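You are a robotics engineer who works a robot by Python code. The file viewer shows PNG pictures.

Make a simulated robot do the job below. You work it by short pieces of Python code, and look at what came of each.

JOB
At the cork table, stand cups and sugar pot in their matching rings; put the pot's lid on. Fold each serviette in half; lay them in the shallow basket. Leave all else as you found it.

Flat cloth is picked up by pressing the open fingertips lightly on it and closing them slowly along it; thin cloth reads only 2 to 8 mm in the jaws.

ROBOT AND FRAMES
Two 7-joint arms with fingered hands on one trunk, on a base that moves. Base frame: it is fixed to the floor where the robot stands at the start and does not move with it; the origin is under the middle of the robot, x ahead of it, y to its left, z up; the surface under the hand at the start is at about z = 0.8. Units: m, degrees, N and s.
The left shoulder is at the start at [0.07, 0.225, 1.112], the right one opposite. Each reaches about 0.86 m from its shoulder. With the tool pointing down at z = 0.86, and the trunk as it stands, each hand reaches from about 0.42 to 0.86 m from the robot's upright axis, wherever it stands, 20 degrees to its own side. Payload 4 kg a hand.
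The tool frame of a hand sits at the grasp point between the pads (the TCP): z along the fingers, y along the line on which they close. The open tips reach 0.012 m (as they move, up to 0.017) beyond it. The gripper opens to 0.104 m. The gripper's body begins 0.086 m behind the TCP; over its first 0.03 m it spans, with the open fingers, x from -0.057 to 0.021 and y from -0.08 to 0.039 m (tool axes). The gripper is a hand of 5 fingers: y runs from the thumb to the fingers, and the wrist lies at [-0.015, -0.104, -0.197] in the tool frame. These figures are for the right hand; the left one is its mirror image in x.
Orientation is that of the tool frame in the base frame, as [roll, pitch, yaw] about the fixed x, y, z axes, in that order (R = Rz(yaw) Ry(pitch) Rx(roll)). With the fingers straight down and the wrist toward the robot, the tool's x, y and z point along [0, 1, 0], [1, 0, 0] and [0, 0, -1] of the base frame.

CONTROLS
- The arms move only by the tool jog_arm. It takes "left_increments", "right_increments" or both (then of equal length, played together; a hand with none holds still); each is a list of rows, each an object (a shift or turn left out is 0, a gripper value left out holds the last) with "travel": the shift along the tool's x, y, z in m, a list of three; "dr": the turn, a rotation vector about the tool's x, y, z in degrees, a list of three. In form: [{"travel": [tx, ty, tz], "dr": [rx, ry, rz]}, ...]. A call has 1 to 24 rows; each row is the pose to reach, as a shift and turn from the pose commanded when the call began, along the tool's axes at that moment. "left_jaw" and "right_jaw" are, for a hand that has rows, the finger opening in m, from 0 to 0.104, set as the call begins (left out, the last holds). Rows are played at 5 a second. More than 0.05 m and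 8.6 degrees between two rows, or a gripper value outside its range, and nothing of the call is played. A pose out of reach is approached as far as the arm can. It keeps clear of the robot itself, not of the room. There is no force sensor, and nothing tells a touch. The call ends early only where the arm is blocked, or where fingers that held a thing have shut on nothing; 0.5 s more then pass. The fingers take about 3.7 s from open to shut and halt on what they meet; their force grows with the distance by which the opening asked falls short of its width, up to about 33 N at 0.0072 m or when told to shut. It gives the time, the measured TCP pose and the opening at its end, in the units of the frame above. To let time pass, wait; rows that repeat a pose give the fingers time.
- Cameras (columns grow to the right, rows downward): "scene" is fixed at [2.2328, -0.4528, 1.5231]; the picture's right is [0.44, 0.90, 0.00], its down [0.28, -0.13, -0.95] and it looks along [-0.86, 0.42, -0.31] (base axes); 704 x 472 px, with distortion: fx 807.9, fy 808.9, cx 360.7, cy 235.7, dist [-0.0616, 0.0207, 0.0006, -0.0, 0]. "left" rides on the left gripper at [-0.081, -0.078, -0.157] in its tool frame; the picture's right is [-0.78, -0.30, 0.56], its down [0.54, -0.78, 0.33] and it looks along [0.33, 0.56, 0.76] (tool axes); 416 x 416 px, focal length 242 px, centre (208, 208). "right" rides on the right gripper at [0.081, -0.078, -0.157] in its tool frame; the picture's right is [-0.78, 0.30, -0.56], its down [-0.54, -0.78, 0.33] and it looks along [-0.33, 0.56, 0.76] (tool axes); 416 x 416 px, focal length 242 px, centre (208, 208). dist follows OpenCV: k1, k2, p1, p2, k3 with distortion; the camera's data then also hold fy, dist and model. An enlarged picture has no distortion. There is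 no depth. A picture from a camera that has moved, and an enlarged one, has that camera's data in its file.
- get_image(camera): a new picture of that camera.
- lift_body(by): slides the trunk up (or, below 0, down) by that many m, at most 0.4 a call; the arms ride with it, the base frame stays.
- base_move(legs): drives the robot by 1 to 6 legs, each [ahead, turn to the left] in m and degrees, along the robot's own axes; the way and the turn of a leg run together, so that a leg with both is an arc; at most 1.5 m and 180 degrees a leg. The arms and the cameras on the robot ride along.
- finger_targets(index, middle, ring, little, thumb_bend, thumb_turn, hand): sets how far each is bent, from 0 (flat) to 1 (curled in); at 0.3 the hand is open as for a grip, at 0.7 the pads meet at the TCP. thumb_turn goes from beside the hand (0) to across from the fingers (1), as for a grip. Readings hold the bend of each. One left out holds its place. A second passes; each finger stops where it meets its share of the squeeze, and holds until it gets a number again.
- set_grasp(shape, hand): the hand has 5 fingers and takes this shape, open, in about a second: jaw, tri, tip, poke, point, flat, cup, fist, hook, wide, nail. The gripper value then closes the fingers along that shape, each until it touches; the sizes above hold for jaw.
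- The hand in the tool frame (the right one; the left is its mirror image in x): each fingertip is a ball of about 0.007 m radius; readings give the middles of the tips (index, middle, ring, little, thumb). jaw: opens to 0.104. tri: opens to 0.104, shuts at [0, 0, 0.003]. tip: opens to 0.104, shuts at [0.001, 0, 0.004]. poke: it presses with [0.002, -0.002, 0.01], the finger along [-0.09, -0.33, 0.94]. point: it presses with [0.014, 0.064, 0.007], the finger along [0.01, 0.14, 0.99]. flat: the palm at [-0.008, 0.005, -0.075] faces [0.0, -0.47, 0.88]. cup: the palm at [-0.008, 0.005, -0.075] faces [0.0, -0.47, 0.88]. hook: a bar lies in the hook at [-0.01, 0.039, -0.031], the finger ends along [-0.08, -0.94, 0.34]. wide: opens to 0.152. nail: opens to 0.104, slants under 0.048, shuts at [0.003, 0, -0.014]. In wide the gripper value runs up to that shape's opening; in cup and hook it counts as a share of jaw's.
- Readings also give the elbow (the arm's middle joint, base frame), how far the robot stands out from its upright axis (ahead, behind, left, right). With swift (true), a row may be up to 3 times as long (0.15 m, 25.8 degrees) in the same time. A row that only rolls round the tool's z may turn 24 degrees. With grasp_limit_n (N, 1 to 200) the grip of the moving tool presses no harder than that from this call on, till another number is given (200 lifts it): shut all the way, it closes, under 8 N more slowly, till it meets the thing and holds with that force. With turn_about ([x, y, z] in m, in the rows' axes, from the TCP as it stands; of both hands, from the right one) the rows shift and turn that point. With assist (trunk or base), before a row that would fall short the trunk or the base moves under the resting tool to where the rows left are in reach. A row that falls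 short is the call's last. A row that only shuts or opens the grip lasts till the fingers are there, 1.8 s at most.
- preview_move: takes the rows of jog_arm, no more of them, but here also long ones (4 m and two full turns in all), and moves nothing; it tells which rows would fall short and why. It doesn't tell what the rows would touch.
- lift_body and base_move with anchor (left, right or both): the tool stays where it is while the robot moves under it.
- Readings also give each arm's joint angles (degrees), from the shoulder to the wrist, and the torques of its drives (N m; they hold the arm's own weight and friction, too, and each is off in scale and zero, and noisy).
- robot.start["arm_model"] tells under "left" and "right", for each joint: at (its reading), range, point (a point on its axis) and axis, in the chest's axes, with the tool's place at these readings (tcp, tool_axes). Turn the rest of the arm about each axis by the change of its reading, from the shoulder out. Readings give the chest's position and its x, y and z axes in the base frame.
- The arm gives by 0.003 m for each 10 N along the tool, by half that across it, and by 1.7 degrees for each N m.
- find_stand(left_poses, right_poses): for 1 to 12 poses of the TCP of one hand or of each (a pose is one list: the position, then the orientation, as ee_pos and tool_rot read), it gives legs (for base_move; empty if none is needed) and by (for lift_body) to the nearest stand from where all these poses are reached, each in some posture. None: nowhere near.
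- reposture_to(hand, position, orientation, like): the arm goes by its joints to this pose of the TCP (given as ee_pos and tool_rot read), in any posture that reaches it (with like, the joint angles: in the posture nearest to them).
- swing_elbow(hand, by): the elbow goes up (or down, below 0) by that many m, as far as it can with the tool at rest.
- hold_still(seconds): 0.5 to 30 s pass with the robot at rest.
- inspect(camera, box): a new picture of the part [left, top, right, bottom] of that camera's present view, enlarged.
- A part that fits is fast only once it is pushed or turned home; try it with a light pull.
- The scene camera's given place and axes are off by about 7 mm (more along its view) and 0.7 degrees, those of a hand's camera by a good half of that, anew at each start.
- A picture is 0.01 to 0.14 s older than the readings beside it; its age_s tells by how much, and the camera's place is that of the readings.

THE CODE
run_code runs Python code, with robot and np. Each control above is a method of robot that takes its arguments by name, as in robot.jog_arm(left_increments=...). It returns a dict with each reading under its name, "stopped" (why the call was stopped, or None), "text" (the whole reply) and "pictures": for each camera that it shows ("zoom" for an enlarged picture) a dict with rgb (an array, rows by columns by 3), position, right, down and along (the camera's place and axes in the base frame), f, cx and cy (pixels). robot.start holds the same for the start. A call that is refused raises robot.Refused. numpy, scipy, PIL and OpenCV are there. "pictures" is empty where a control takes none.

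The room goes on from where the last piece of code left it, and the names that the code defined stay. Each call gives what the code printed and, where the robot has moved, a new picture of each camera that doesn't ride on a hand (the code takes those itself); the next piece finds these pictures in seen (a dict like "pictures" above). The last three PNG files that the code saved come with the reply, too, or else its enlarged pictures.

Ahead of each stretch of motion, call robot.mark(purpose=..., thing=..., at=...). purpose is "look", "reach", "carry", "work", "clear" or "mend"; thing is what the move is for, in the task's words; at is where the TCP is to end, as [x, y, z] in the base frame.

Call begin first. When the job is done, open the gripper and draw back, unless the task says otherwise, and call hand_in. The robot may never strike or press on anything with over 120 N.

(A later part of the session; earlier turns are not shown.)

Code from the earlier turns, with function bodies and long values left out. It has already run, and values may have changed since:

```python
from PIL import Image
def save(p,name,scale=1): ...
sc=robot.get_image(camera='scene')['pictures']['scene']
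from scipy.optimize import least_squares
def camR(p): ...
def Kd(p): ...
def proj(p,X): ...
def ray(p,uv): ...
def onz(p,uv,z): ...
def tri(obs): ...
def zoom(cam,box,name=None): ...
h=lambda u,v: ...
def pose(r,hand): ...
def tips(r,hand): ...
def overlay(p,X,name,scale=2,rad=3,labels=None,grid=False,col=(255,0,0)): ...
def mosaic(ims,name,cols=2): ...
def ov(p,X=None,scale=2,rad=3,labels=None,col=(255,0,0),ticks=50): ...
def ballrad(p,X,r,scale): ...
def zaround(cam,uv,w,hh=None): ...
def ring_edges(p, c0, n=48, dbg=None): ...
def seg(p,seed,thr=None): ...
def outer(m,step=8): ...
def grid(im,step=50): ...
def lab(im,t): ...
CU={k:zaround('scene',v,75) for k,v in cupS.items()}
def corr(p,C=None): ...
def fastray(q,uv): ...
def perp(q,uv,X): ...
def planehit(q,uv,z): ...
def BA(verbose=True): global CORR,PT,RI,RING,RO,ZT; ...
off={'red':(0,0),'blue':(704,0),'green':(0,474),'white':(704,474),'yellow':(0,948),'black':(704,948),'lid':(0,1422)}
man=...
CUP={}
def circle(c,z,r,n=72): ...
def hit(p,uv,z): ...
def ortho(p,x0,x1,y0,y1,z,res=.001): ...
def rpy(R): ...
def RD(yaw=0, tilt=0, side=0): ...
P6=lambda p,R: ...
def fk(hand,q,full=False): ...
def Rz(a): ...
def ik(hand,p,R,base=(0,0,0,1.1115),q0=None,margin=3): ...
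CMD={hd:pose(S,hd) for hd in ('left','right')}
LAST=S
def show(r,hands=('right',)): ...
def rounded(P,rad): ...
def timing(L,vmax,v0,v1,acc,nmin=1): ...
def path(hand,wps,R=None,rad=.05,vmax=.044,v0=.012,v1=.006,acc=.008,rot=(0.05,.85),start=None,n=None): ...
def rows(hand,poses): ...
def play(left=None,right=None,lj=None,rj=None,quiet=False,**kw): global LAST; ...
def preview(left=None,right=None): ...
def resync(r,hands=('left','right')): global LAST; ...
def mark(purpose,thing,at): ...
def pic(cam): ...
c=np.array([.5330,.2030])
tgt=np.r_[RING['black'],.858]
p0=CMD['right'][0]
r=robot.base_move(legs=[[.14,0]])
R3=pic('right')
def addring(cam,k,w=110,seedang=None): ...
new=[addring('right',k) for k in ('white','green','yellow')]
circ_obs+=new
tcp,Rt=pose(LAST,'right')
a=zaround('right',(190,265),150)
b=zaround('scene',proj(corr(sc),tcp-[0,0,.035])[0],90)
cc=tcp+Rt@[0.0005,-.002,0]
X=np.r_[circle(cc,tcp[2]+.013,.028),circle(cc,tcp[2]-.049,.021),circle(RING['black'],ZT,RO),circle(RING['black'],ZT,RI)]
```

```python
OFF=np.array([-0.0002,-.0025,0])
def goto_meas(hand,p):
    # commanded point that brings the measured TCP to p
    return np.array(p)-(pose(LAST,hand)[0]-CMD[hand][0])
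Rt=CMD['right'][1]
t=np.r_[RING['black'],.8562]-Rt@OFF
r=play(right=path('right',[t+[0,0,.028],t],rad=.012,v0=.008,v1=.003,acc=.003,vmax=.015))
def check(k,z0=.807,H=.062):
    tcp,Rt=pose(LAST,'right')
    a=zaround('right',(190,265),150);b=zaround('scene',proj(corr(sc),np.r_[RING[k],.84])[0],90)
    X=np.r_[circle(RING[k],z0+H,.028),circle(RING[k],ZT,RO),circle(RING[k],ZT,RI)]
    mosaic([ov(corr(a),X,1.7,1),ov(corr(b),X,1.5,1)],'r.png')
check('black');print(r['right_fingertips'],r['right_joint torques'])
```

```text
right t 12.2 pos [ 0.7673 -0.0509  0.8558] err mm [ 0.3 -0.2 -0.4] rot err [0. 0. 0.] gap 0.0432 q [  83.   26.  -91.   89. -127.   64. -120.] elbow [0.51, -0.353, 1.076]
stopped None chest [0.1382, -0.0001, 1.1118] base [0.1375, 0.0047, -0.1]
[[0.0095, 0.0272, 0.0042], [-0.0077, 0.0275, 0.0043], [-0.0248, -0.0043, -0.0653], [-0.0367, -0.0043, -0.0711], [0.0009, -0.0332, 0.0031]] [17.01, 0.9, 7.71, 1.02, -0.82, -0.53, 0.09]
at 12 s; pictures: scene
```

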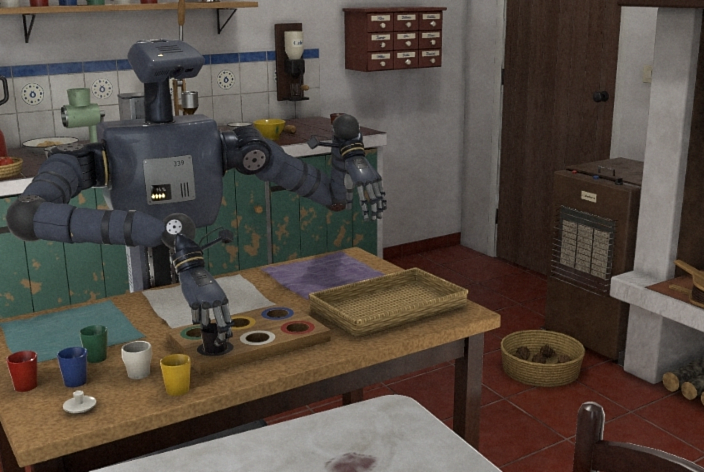

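View /workdir/runs/start0/r.png

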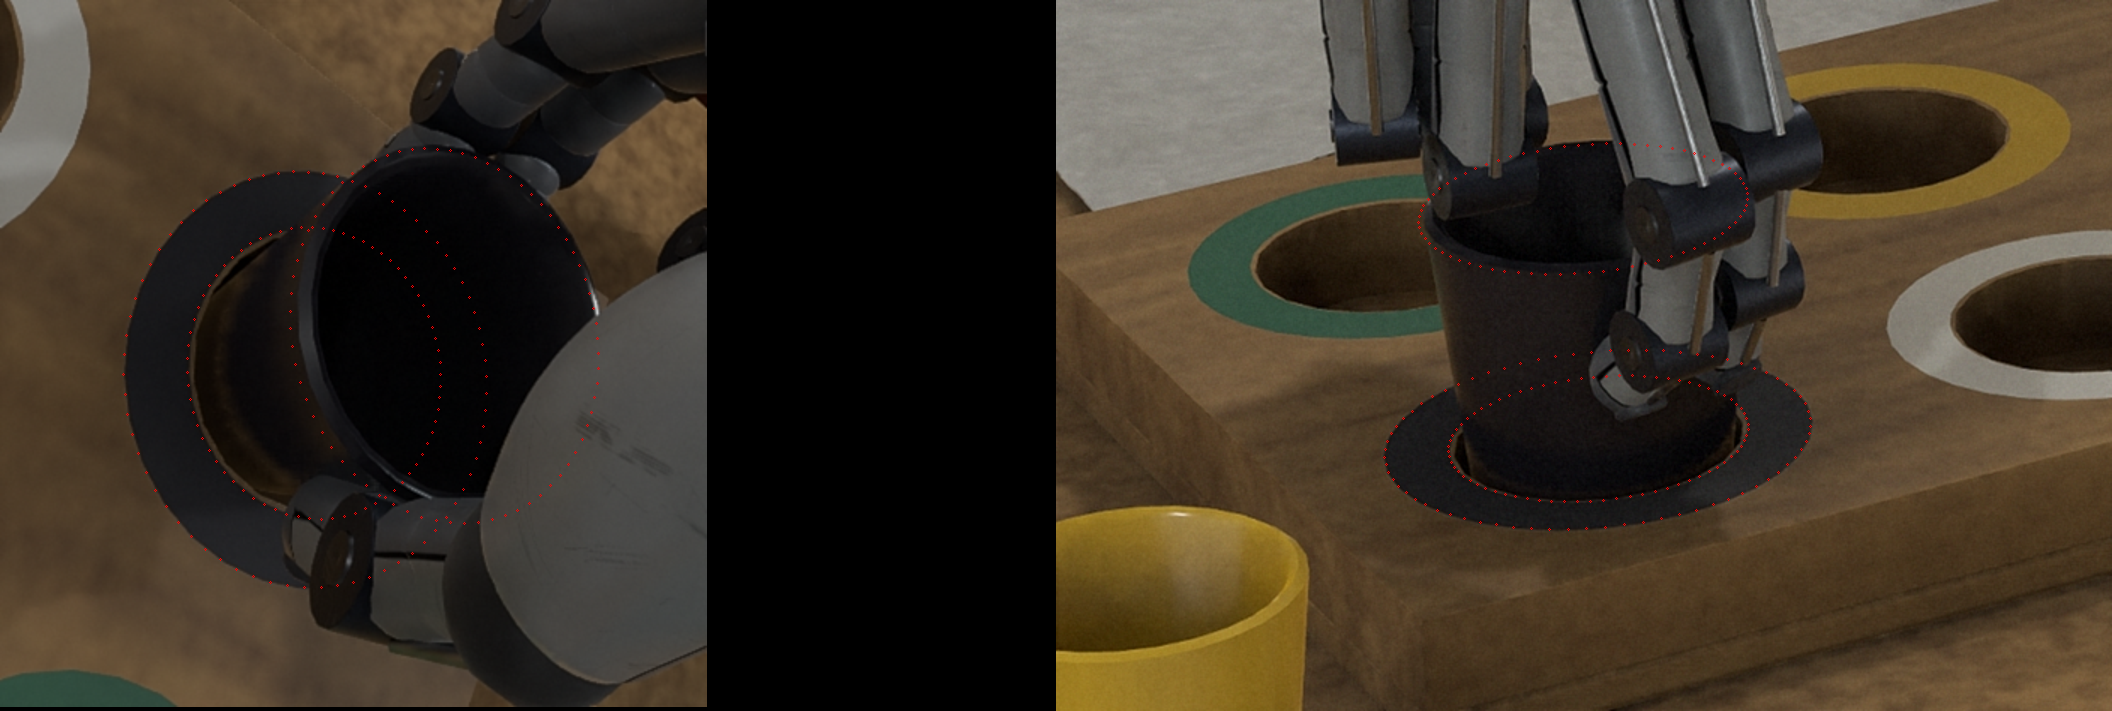

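```python
def mosaic(ims,name,cols=2):
    rws=[ims[i:i+cols] for i in range(0,len(ims),cols)]
    W=max(sum(i.width for i in r) for r in rws);H=sum(max(i.height for i in r) for r in rws)
    im=Image.new('RGB',(W,H));y=0
    for r in rws:
        x=0
        for i in r: im.paste(i,(x,y));x+=i.width
        y+=max(i.height for i in r)
    if max(im.size)>1900: print('scaled');im.thumbnail((1900,1900))
    im.save(name)
for k,(top,bot) in man.items():
    q=corr(CU[k]);top=np.array(top)-off[k];bot=np.array(bot)-off[k]
    def res(x):
        a=np.linalg.norm(planehit(q,top,.8003+x[2])[:,:2]-x[:2],axis=1)-x[3]
        b=np.linalg.norm(planehit(q,bot,.8003)[:,:2]-x[:2],axis=1)-x[4]
        return np.r_[a,b]
    CUP[k]=least_squares(res,CUP[k]).x;print(k,CUP[k])
def release(thing,op=.078,up=.04):
    p0,R=CMD['right'];mark('clear',thing,p0+[0,0,up])
    return play(right=[(p0,R)]+path('right',[p0+[0,0,up]],v0=.008,v1=.015),rj=op,quiet=True)
def gpose(k,yaw,z=.849):
    R=RD(yaw);return np.r_[CUP[k][:2],z]-R@[0.0003,-.002,0],R
release('black cup')
g,Rg=gpose('red',-15);mark('reach','red cup',g)
p0=CMD['right'][0]
r=play(right=path('right',[np.r_[p0[:2],.935],np.r_[g[:2],.94],g+[0,0,.04]],Rg,rad=.05),rj=.08)
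def look(k,H=.062):
    a=zaround('right',(200,250),220)
    X=np.concatenate([circle(CUP[j],.8003+CUP[j][2],.028) for j in CUP if j!='black']+[circle(CUP[k],.8,.021)])
    return ov(corr(a),X,2,1)
b=zaround('scene',proj(corr(sc),np.r_[RING['black'],.84])[0],90)
mosaic([look('red'),ov(corr(b),circle(RING['black'],.869,.028),1.2,1)],'r.png')
```

```text
red [ 0.7142 -0.4137  0.0622  0.0281  0.0212]
blue [ 0.7391 -0.325   0.0621  0.0281  0.0211]
green [ 0.6479 -0.2704  0.0619  0.0282  0.0211]
white [ 0.7586 -0.2067  0.0582  0.0282  0.021 ]
yellow [ 0.8606 -0.1553  0.0622  0.0281  0.0211]
black [0.5338 0.2026 0.0616 0.0286 0.0213]
right t 17.4 pos [ 0.7162 -0.4151  0.8886] err mm [ 0.2 -0.6 -0.4] rot err [ 0.1  -0.03  0.  ] gap 0.0793 q [  83.   72.  -86.  100. -120.   62. -129.] elbow [0.329, -0.532, 1.098]
stopped None chest [0.1382, -0.0002, 1.1118] base [0.1375, 0.0047, -0.1]
at 17 s; pictures: scene, r.png
```

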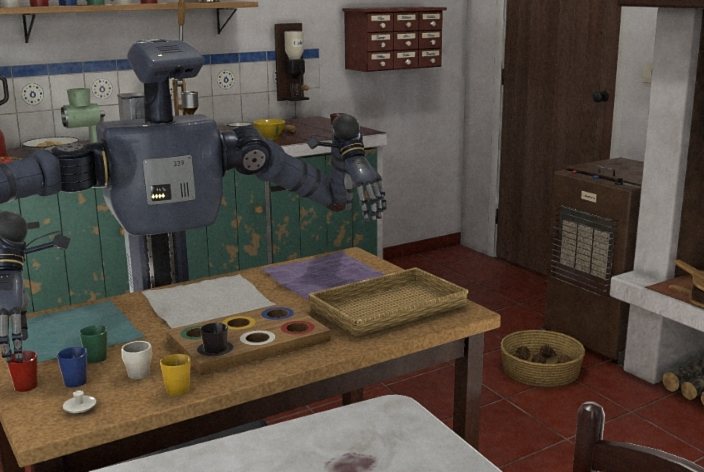

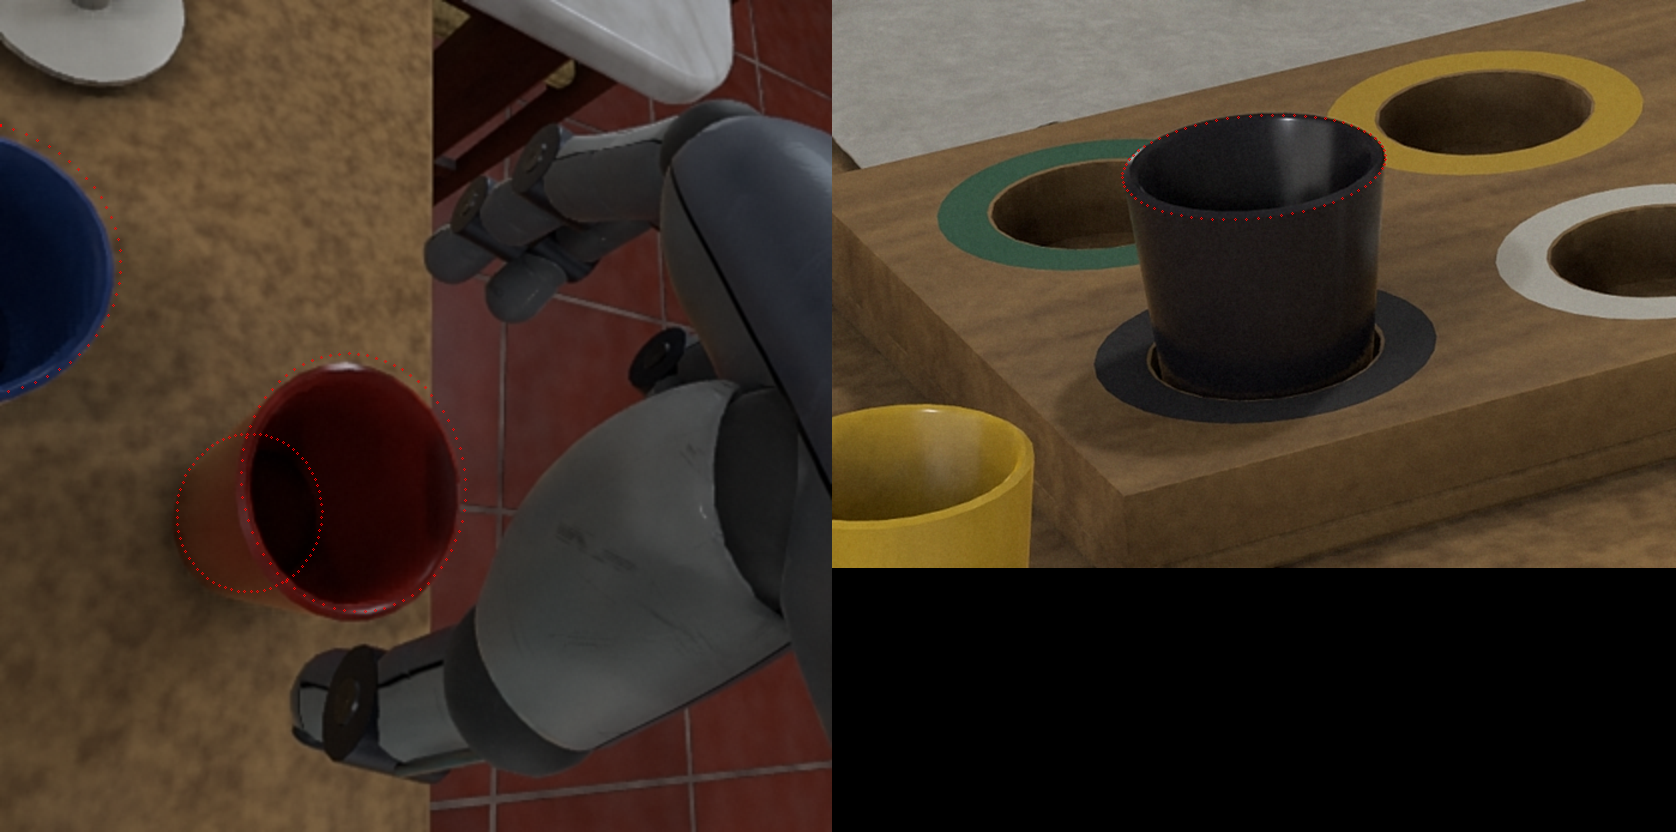

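```python
R4=pic('right');lidR=zaround('right',proj(corr(R4),[.845,-.332,.815])[0],110);save(lidR,'lid.png',2)
for k in ('red','blue','green'): CUP[k][:2]+=[-.0014,.0005]
for k in ('white','yellow'): CUP[k][:2]+=[-.001,.0004]
g,Rg=gpose('red',-15)
play(right=path('right',[g],v0=.01,v1=.005,acc=.005),quiet=True)
r=play(right=[CMD['right']]*2,rj=.04,grasp_limit_n=10);print(r['right_fingertips'])
def carry(k,thing,yaw,hz=.945,hover=.888,off=OFF,zend=.8562):
    R=RD(yaw);t=np.r_[RING[k],zend]-R@off;p0=CMD['right'][0]
    mark('carry',thing,t)
    return play(right=path('right',[np.r_[p0[:2],hz+.01],np.r_[t[:2],hz+.01],np.r_[t[:2],hover]],R,rad=.04,v0=.008,v1=.005,acc=.007,vmax=.042))
def held(k,off=OFF,gz=.049,H=.062,name='r.png'):
    tcp,Rt=pose(LAST,'right');cc=tcp+Rt@off
    a=zaround('right',(190,265),150);b=zaround('scene',proj(corr(sc),tcp-[0,0,.035])[0],90)
    X=np.r_[circle(cc,tcp[2]-gz+H,.028),circle(cc,tcp[2]-gz,.021),circle(RING[k],ZT,RO),circle(RING[k],ZT,RI)]
    mosaic([ov(corr(a),X,2,1),ov(corr(b),X,1.5,1)],name)
    print('cup - ring mm',((cc[:2]-RING[k])*1000).round(1))
if r['right_finger_gap']>.042:
    r=carry('red','red cup',25);print(r['right_fingertips']);held('red')
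```

```text
right t 20.2 pos [ 0.7151 -0.414   0.8482] err mm [ 0.5 -0.  -0.8] rot err [ 0.1  -0.03  0.  ] gap 0.045 q [  81.   71.  -90.   99. -124.   57. -125.] elbow [0.331, -0.531, 1.092]
stopped None chest [0.1382, -0.0002, 1.1122] base [0.1375, 0.0047, -0.1]
[[0.0089, 0.0296, 0.0043], [-0.0089, 0.0288, 0.0034], [-0.0251, -0.0075, -0.0632], [-0.0358, -0.0084, -0.0684], [0.0002, -0.0315, 0.0026]]
right t 24.8 pos [0.7469 0.1386 0.8871] err mm [ 0.3 -0.3 -0.9] rot err [-0.18 -0.08 -0.1 ] gap 0.045 q [  87.   -0.  -91.   70. -121.   64. -127.] elbow [0.537, -0.205, 1.095]
stopped None chest [0.1383, 0.0, 1.1115] base [0.1375, 0.0047, -0.1]
[[0.0089, 0.0296, 0.0043], [-0.0089, 0.0288, 0.0034], [-0.026, -0.0056, -0.0649], [-0.037, -0.0044, -0.0704], [0.0002, -0.0315, 0.0026]]
cup - ring mm [ 0.3 -0.3]
at 25 s; pictures: scene, lid.png, r.png
```

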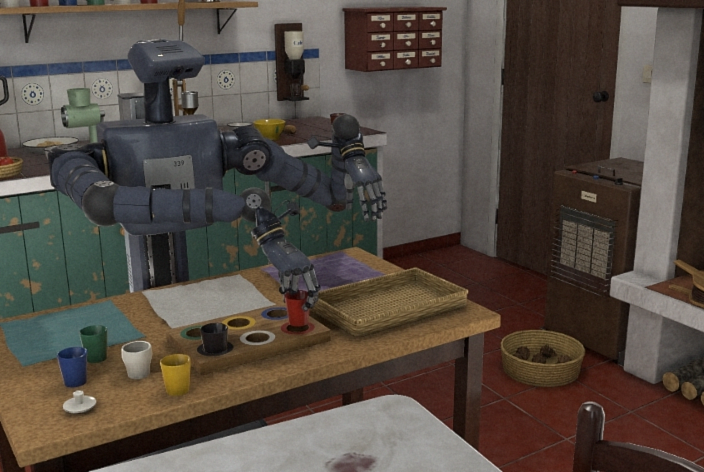

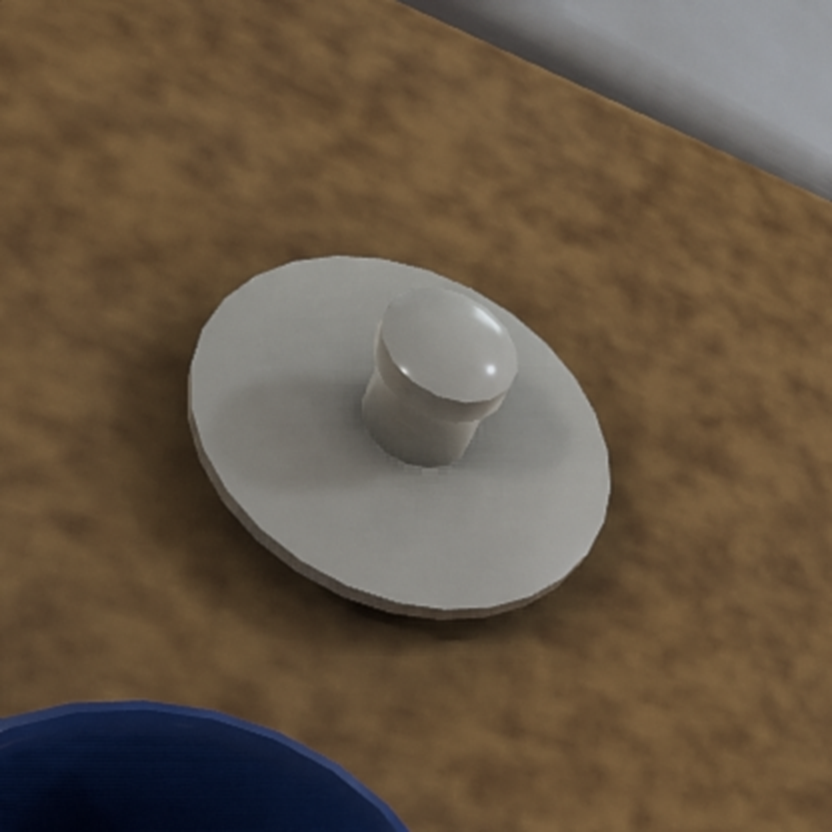

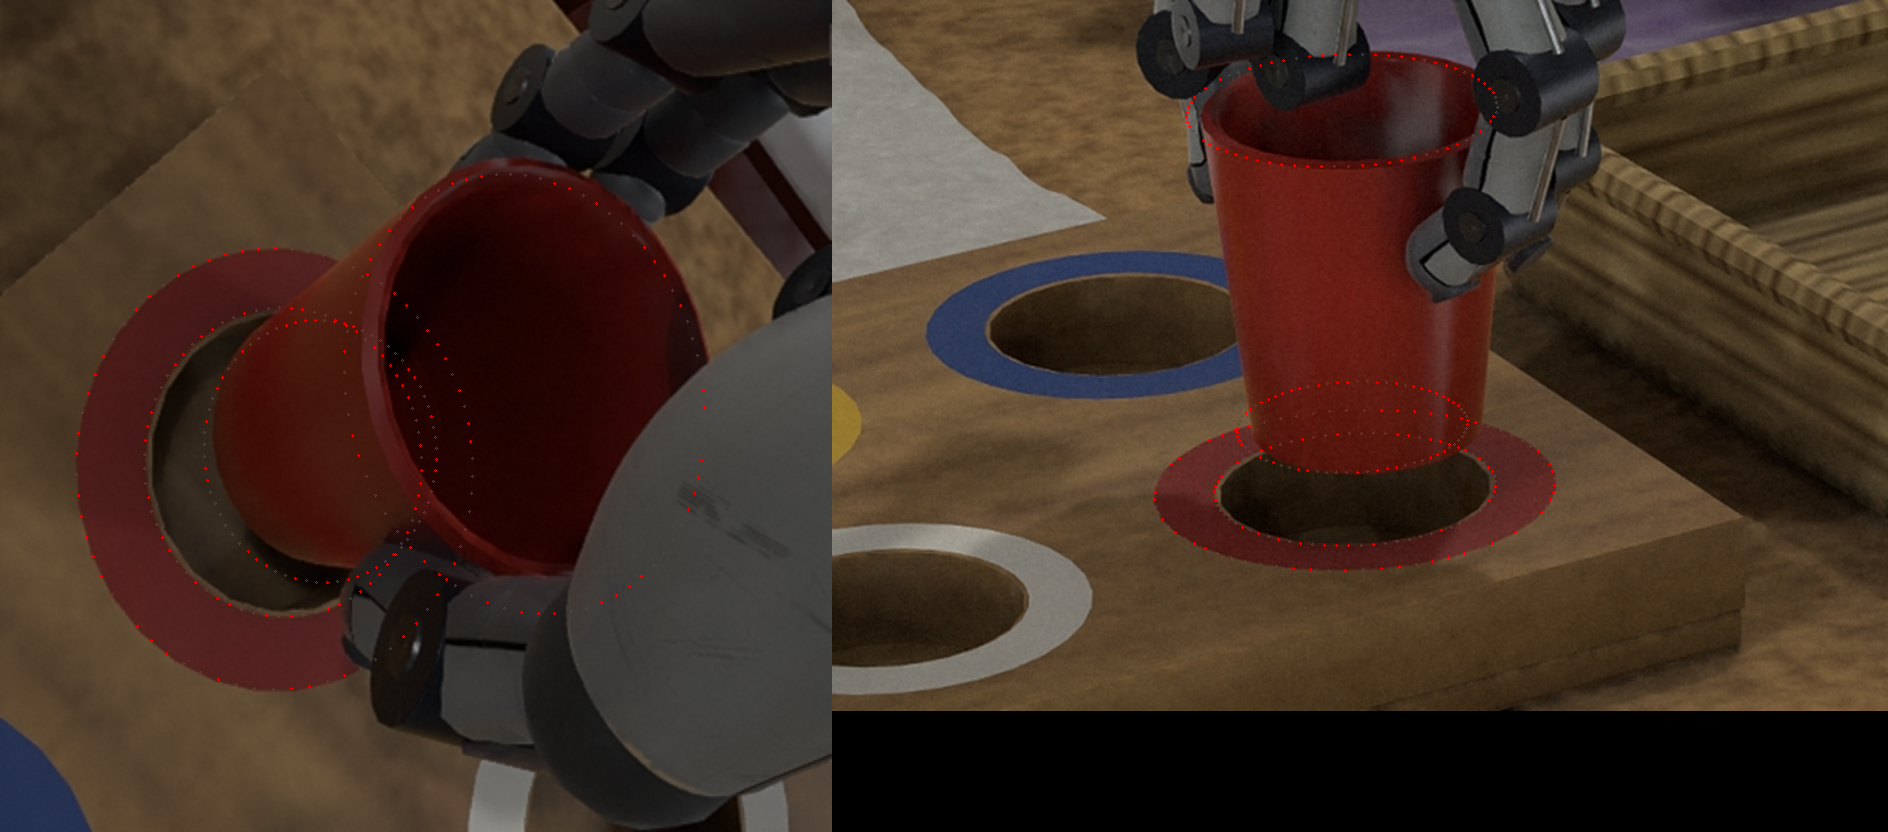

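```python
def fitheld(obs,c0,z0,H=.062,rb=.021,rt=.028):
    # obs: (pic, pts, 'b'/'t')
    def res(x):
        r=[]
        for p,uv,t in obs:
            z=x[2]+(H if t=='t' else 0)
            r.append(np.linalg.norm(planehit(corr(p),uv,z)[:,:2]-x[:2],axis=1)-(rt if t=='t' else rb)-x[3])
        return np.r_[np.concatenate(r),x[3]]
    s=least_squares(res,np.r_[c0,z0,0]);print('fit',s.x,'max res',abs(s.fun).max());return s.x
tcp,Rt=pose(LAST,'right')
a=zaround('right',(190,265),150);b=zaround('scene',proj(corr(sc),tcp-[0,0,.035])[0],90)
A=lambda l:np.array(l)/2.;B=lambda l:(np.array(l)-[832,0])/1.5
x=fitheld([(a,A([(214,430),(245,530),(300,562),(345,568)]),'b'),(a,A([(363,350),(510,157),(400,490),(705,340)]),'t'),(b,B([(1255,442),(1345,473),(1482,425)]),'b'),(b,B([(1202,115),(1330,166),(1400,52)]),'t')],tcp[:2],tcp[2]-.049)
offr=Rt.T@(x[:3]-tcp);print('in hand',offr)
def seat(k,off,zf=.8072):
    Rt=CMD['right'][1];t=np.r_[RING[k],zf]-Rt@off
    t=goto_meas('right',t)
    r=play(right=path('right',[t+[0,0,.021],t],rad=.008,v0=.005,v1=.003,acc=.003,vmax=.012))
    a=zaround('right',(190,265),150);b=zaround('scene',proj(corr(sc),np.r_[RING[k],.84])[0],90)
    X=np.r_[circle(RING[k],.807+(.058 if k=='white' else .062),.028),circle(RING[k],ZT,RO),circle(RING[k],ZT,RI)]
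    mosaic([ov(corr(a),X,1.2,1),ov(corr(b),X,1.05,1)],'seat.png');return r
r=seat('red',offr)
```

```text
fit [0.7472 0.1387 0.8391 0.0001] max res 0.0010400777179468477
in hand [0.0001 0.0003 0.048 ]
right t 26.3 pos [0.7446 0.1378 0.8561] err mm [ 0.8 -0.  -0. ] rot err [-0.14 -0.17 -0.2 ] gap 0.0452 q [  85.   -0.  -93.   70. -124.   61. -125.] elbow [0.536, -0.205, 1.079]
stopped None chest [0.1382, 0.0001, 1.1115] base [0.1375, 0.0047, -0.1]
at 26 s; pictures: scene, seat.png
```

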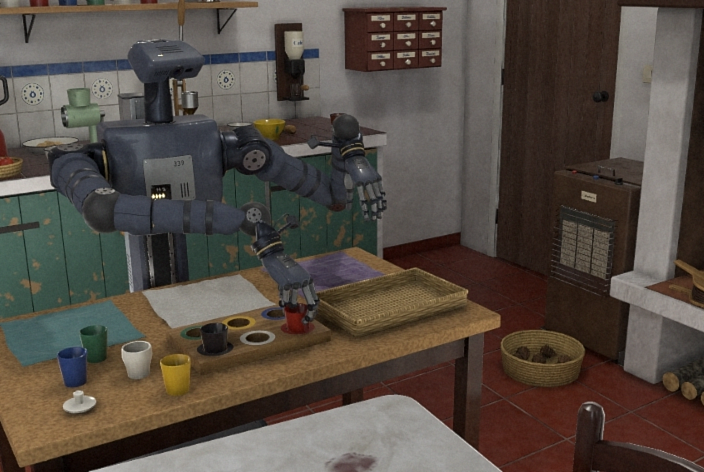

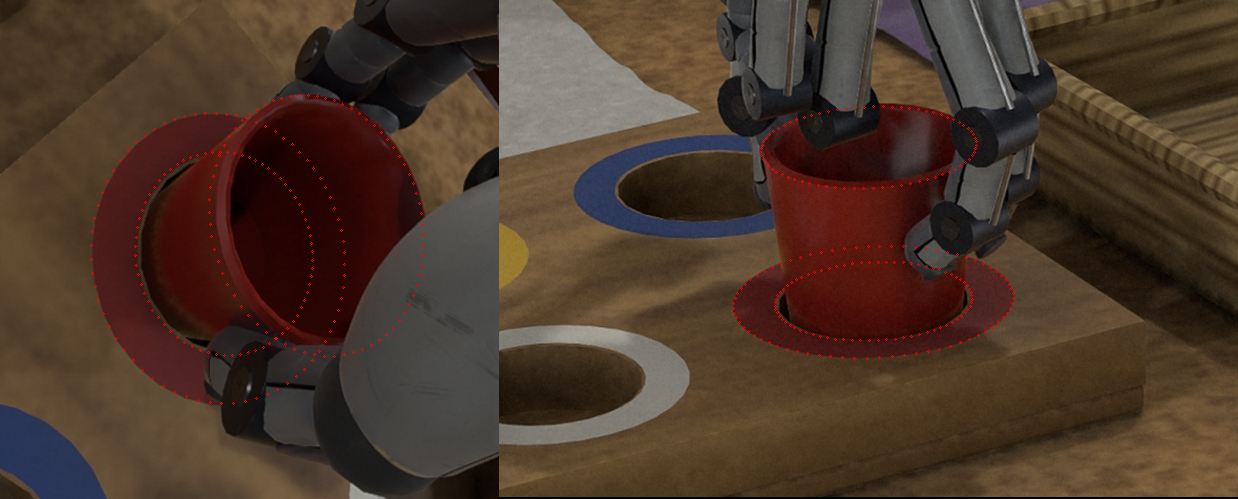

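```python
def fetch(k,thing,yaw,z=.849,hz=.925):
    R=RD(yaw);g=np.r_[CUP[k][:2],z]-R@[0.0002,-.001,0];mark('reach',thing,g)
    p0=CMD['right'][0]
    r=play(right=path('right',[np.r_[p0[:2],hz],np.r_[g[:2],hz+.01],g],R,rad=[.03,.045],v0=.015,v1=.004,acc=.006,rot=(.05,.75)),rj=.08)
    if r['stopped']: raise Exception('stopped')
    r=play(right=[CMD['right']]*2,rj=.04,grasp_limit_n=10);print(r['right_fingertips'])
    if r['right_finger_gap']<.042: raise Exception('no grip')
    ft=np.array(r['right_fingertips']);return np.array([0,((ft[0,1]+ft[1,1])/2+ft[4,1])/2+.0007,0])
release('red cup')
of=fetch('blue','blue cup',0)
r=carry('blue','blue cup',38,off=of);print(r['right_fingertips']);held('blue',of,gz=.0485)
```

```text
right t 32.3 pos [ 0.739  -0.3249  0.8481] err mm [ 0.3 -0.2 -0.9] rot err [ 0.   0.1 -0. ] gap 0.081 q [  80.   62.  -89.   99. -122.   55. -134.] elbow [0.376, -0.508, 1.084]
stopped None chest [0.1382, -0.0002, 1.1122] base [0.1375, 0.0047, -0.1]
right t 34.0 pos [ 0.7391 -0.3247  0.848 ] err mm [ 0.4 -0.  -1. ] rot err [ 0.  0. -0.] gap 0.0445 q [  80.   62.  -89.   99. -122.   55. -134.] elbow [0.376, -0.508, 1.084]
stopped None chest [0.1382, -0.0002, 1.1122] base [0.1375, 0.0047, -0.1]
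[[0.009, 0.028, 0.0035], [-0.0086, 0.028, 0.0045], [-0.0247, -0.0067, -0.0616], [-0.0365, -0.0081, -0.0675], [0.0007, -0.0324, 0.0028]]
right t 38.3 pos [0.6526 0.1287 0.8875] err mm [ 0.7  0.2 -0.5] rot err [0.1 0.2 0.2] gap 0.0435 q [  87.    8.  -92.   94. -122.   64. -125.] elbow [0.536, -0.256, 1.095]
stopped None chest [0.1382, 0.0001, 1.1125] base [0.1375, 0.0047, -0.1]
[[0.009, 0.028, 0.0035], [-0.0093, 0.0271, 0.0039], [-0.0241, -0.0054, -0.0654], [-0.037, -0.0058, -0.072], [0.0007, -0.0324, 0.0028]]
cup - ring mm [0.7 0.2]
at 38 s; pictures: scene, r.png
```

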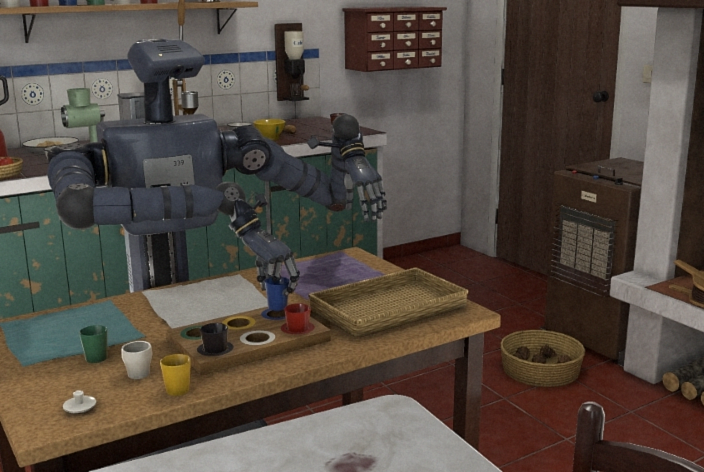

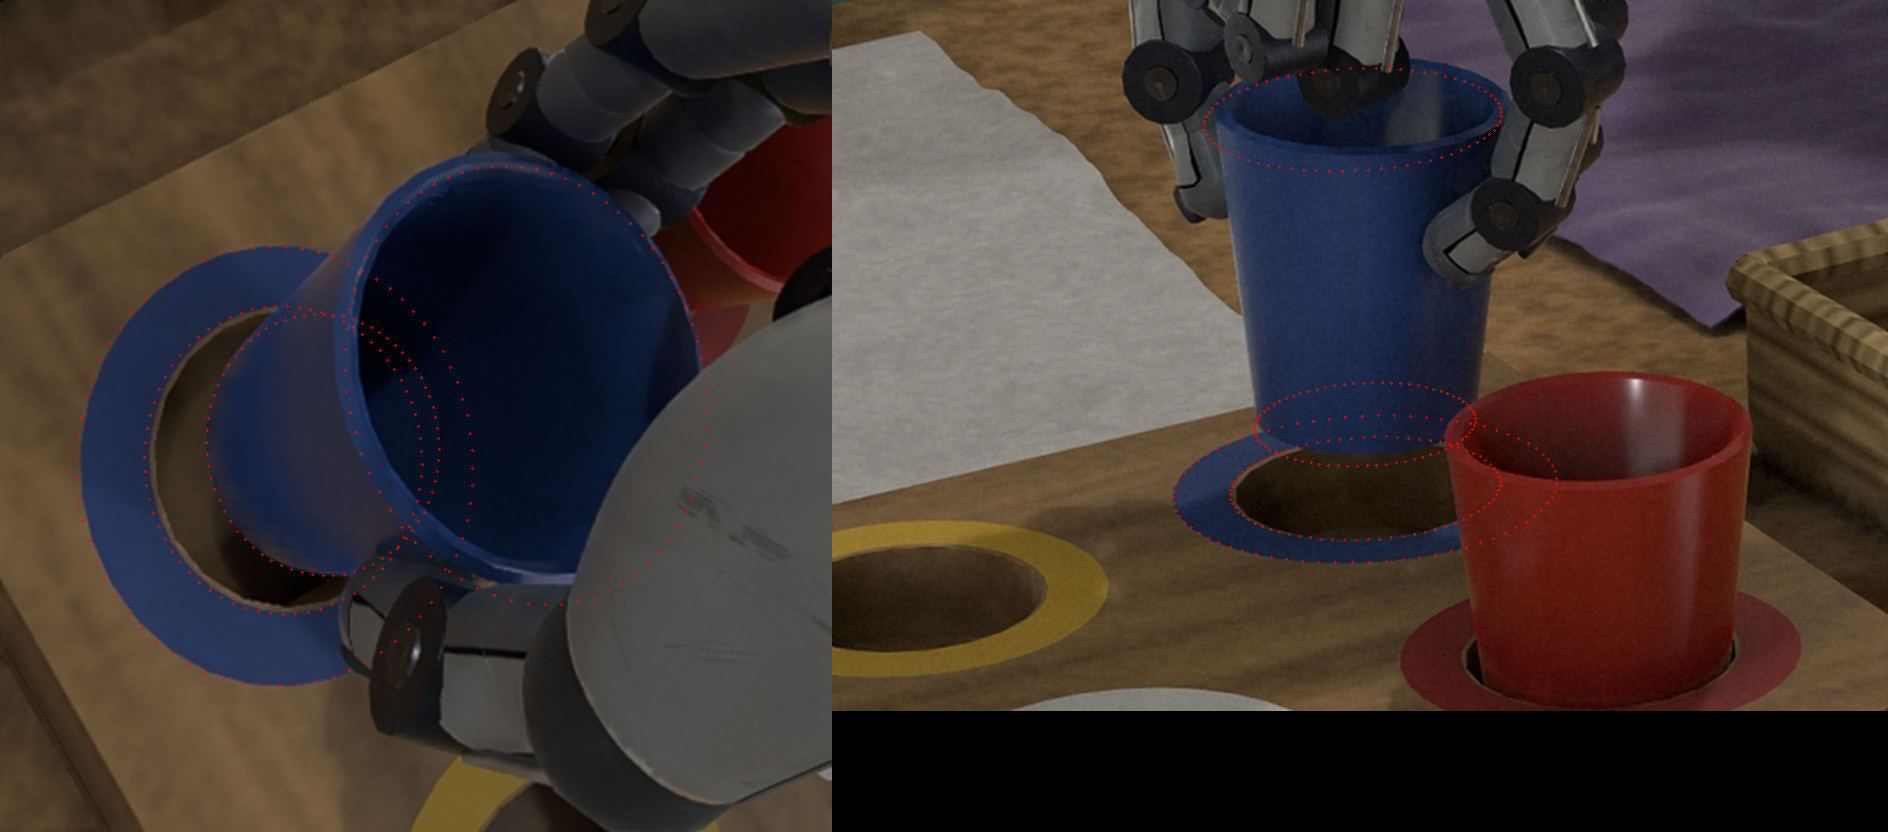

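```python
tcp,Rt=pose(LAST,'right')
a=zaround('right',(190,265),150);b=zaround('scene',proj(corr(sc),tcp-[0,0,.035])[0],90)
x=fitheld([(a,A([(208,430),(243,532),(295,567),(335,575)]),'b'),(b,B([(1257,425),(1350,456),(1295,447),(1430,447)]),'b')],tcp[:2],tcp[2]-.049)
offr=Rt.T@(x[:3]-tcp);print('in hand',offr)
r=seat('blue',offr)
```

```text
fit [0.6514 0.1286 0.8411 0.0004] max res 0.0005638104669128355
in hand [ 0.0005 -0.0009  0.0464]
right t 39.6 pos [0.6518 0.1274 0.8544] err mm [ 0.8 -0.2  0.3] rot err [0.16 0.12 0.2 ] gap 0.044 q [  84.    9.  -94.   94. -126.   62. -124.] elbow [0.535, -0.256, 1.077]
stopped None chest [0.1382, -0.0, 1.1125] base [0.1375, 0.0047, -0.1]
at 40 s; pictures: scene, seat.png
```

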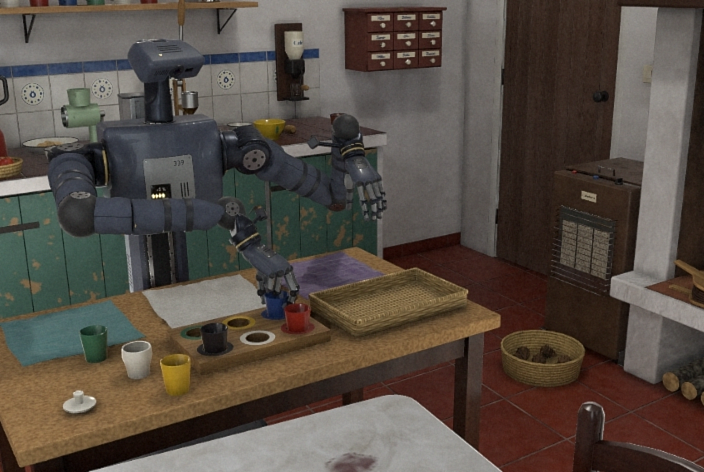

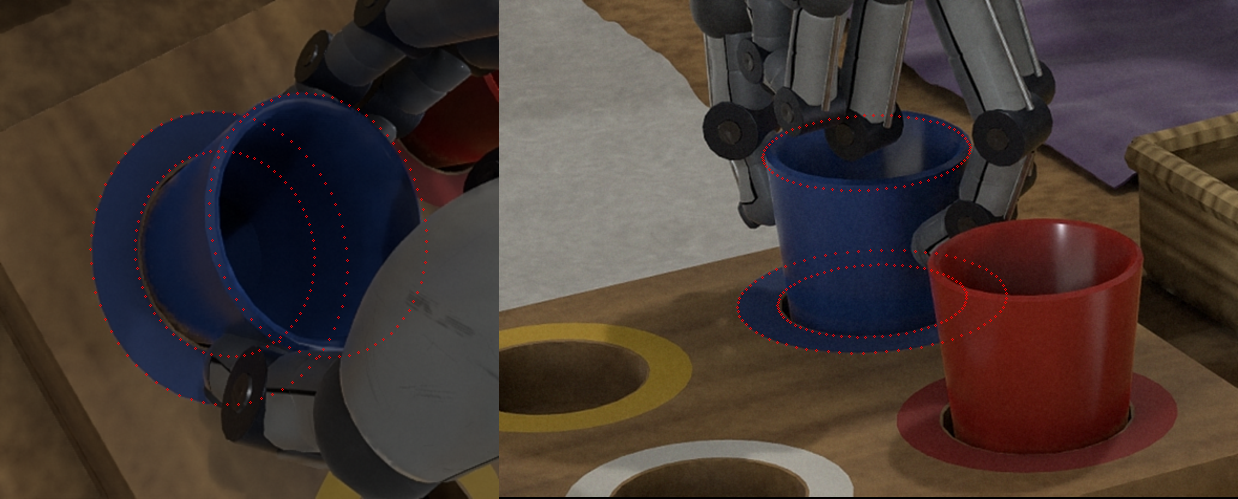

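```python
release('blue cup',op=.072)
of=fetch('yellow','yellow cup',5)
r=carry('yellow','yellow cup',30,off=of);print(r['right_fingertips']);held('yellow',of,gz=.048)
```

```text
right t 45.2 pos [ 0.8609 -0.1556  0.8484] err mm [ 0.3 -0.6 -0.6] rot err [-0.03  0.3   0.1 ] gap 0.078 q [  84.   27.  -91.   66. -118.   55. -137.] elbow [0.507, -0.36, 1.078]
stopped None chest [0.1382, -0.0001, 1.1125] base [0.1375, 0.0047, -0.1]
right t 46.9 pos [ 0.8609 -0.1554  0.8483] err mm [ 0.3 -0.4 -0.7] rot err [0.08 0.21 0.1 ] gap 0.0447 q [  84.   27.  -91.   66. -118.   55. -137.] elbow [0.507, -0.359, 1.078]
stopped None chest [0.1382, -0.0001, 1.1125] base [0.1375, 0.0047, -0.1]
[[0.0089, 0.0301, 0.0042], [-0.0091, 0.0288, 0.0036], [-0.0251, -0.0061, -0.0627], [-0.0357, -0.007, -0.0697], [-0.0005, -0.03, 0.0032]]
right t 50.5 pos [0.6608 0.0327 0.8874] err mm [ 0.3 -0.2 -0.6] rot err [0.12 0.19 0.  ] gap 0.0445 q [  87.   23.  -92.  106. -124.   67. -120.] elbow [0.518, -0.338, 1.097]
stopped None chest [0.1382, -0.0, 1.1124] base [0.1375, 0.0047, -0.1]
[[0.0089, 0.0301, 0.0042], [-0.009, 0.0294, 0.0036], [-0.0252, -0.0049, -0.0652], [-0.0366, -0.0051, -0.0703], [-0.0005, -0.03, 0.0032]]
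cup - ring mm [ 0.3 -0.2]
at 51 s; pictures: scene, r.png
```

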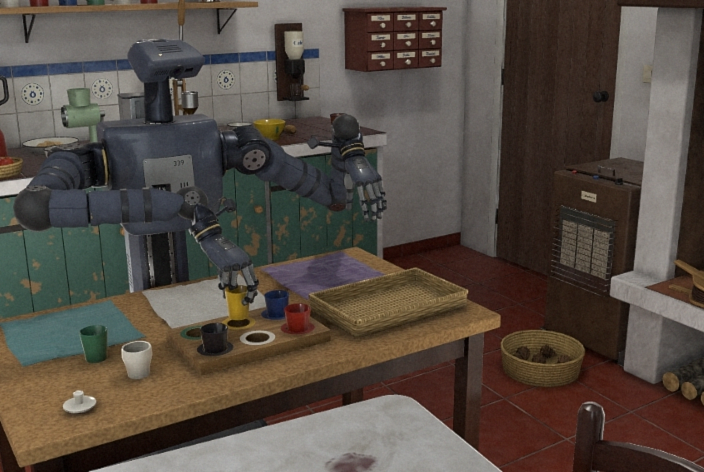

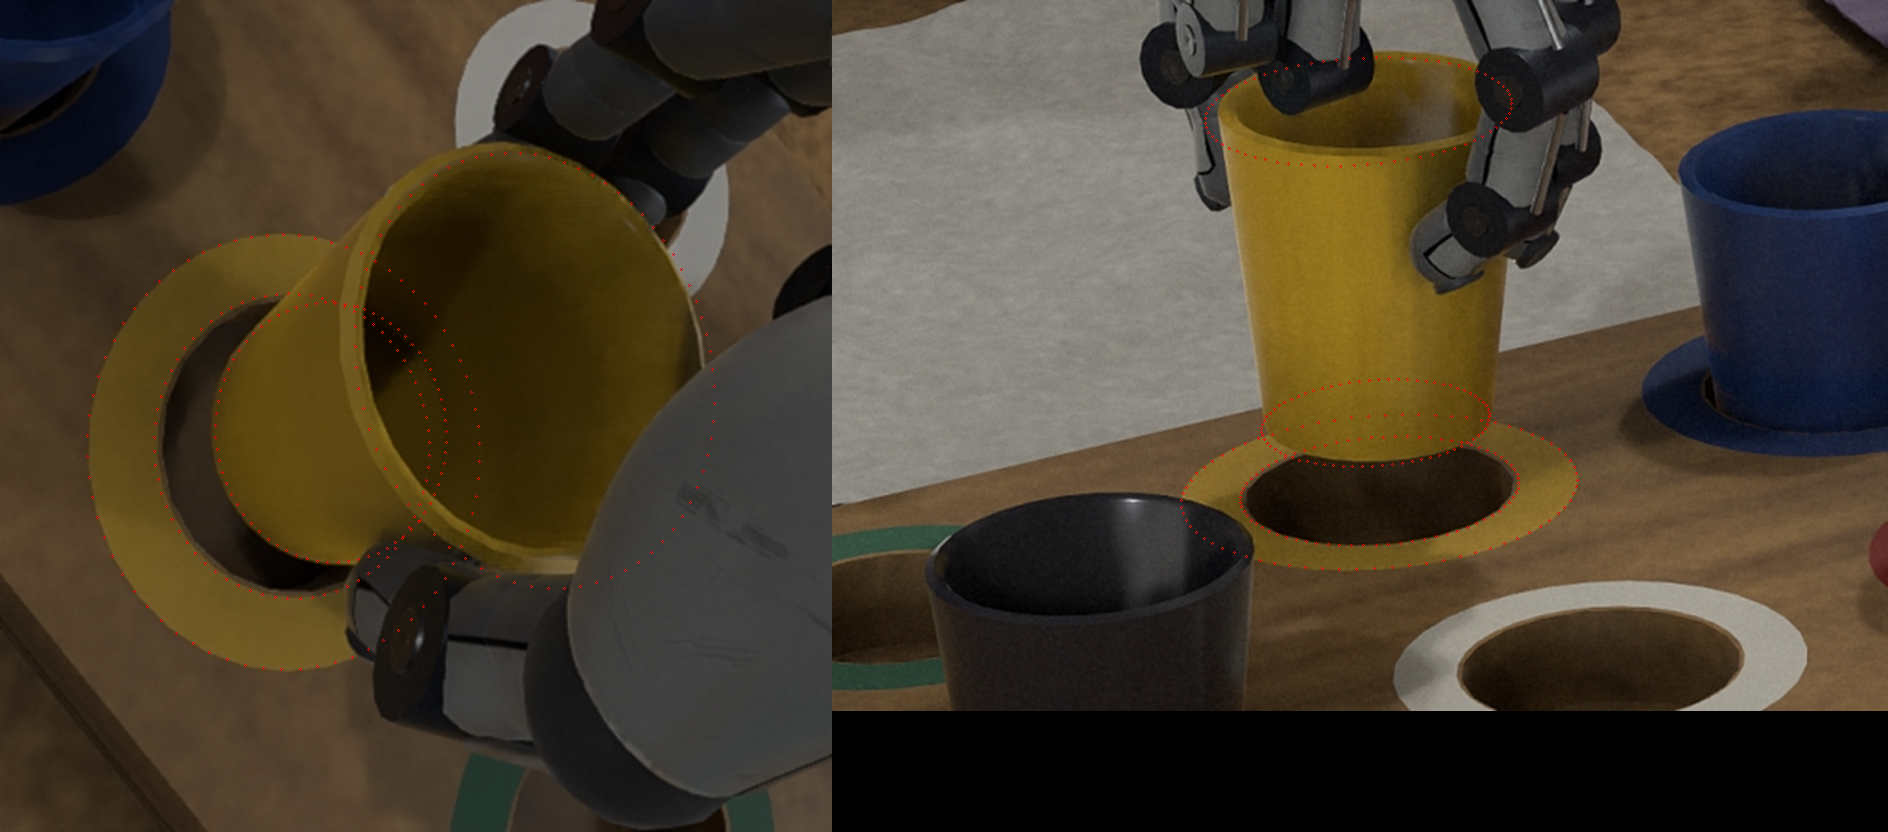

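```python
r=seat('yellow',of+[.0003,0,.0472])
```

```text
right t 52.0 pos [0.6606 0.0327 0.8553] err mm [ 0.2 -0.1  0.3] rot err [ 0.17  0.1  -0.  ] gap 0.0445 q [  84.   23.  -94.  105. -128.   64. -119.] elbow [0.517, -0.337, 1.079]
stopped None chest [0.1381, -0.0001, 1.1125] base [0.1375, 0.0047, -0.1]
at 52 s; pictures: scene, seat.png
```

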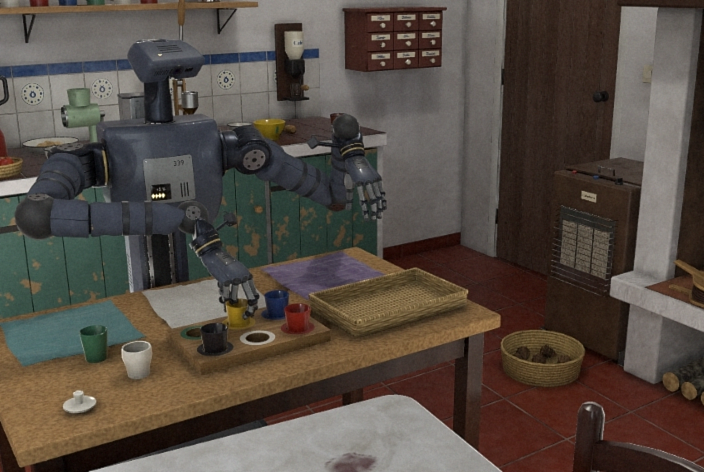

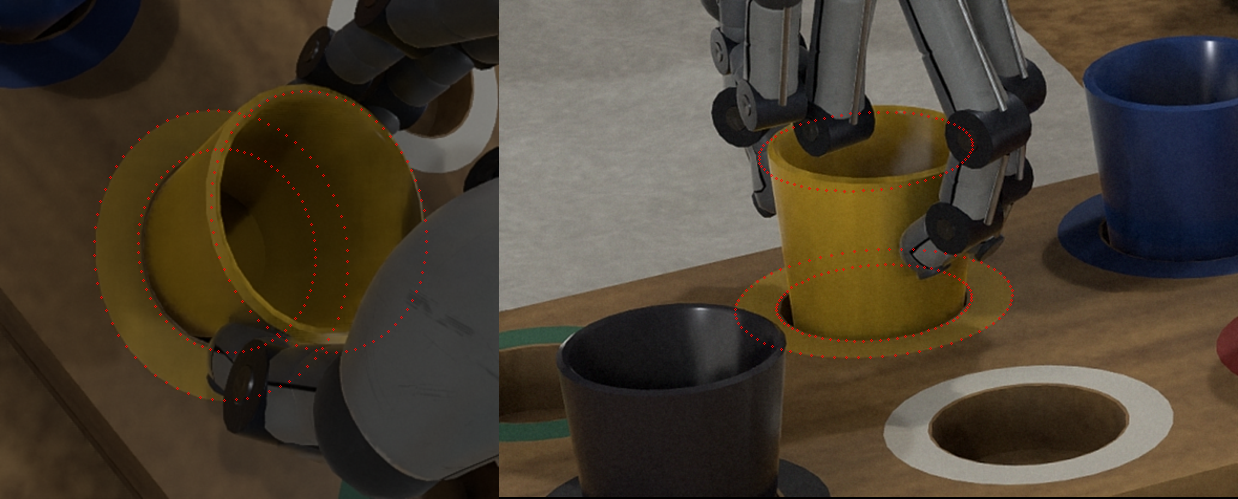

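```python
release('yellow cup',op=.072)
of=fetch('green','green cup',5)
r=carry('green','green cup',40,off=of,hz=.915);print(r['right_fingertips']);held('green',of,gz=.0475)
```

```text
right t 57.2 pos [ 0.6483 -0.2703  0.848 ] err mm [ 0.8 -0.3 -1. ] rot err [ 0.11 -0.09  0.1 ] gap 0.078 q [  82.   69.  -94.  121. -129.   59. -122.] elbow [0.343, -0.526, 1.091]
stopped None chest [0.1381, -0.0002, 1.1114] base [0.1375, 0.0047, -0.1]
right t 58.9 pos [ 0.6483 -0.2701  0.8481] err mm [ 0.8 -0.1 -0.9] rot err [ 0.21 -0.08  0.1 ] gap 0.0455 q [  82.   69.  -94.  121. -129.   59. -122.] elbow [0.343, -0.526, 1.092]
stopped None chest [0.1382, -0.0002, 1.1114] base [0.1375, 0.0047, -0.1]
[[0.0095, 0.0301, 0.0044], [-0.0084, 0.0297, 0.0037], [-0.025, -0.0085, -0.0627], [-0.0359, -0.0079, -0.0683], [0.0003, -0.0301, 0.0022]]
right t 61.7 pos [ 0.6714 -0.0618  0.8869] err mm [ 0.8  0.  -1.1] rot err [-0.06  0.08 -0.1 ] gap 0.0452 q [  87.   40.  -91.  109. -114.   56. -144.] elbow [0.472, -0.422, 1.098]
stopped None chest [0.1382, -0.0001, 1.1115] base [0.1375, 0.0047, -0.1]
[[0.0095, 0.0301, 0.0044], [-0.0078, 0.0296, 0.0039], [-0.0251, -0.0049, -0.0644], [-0.0376, -0.0055, -0.0701], [0.0003, -0.0301, 0.0022]]
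cup - ring mm [0.8 0. ]
at 62 s; pictures: scene, r.png
```

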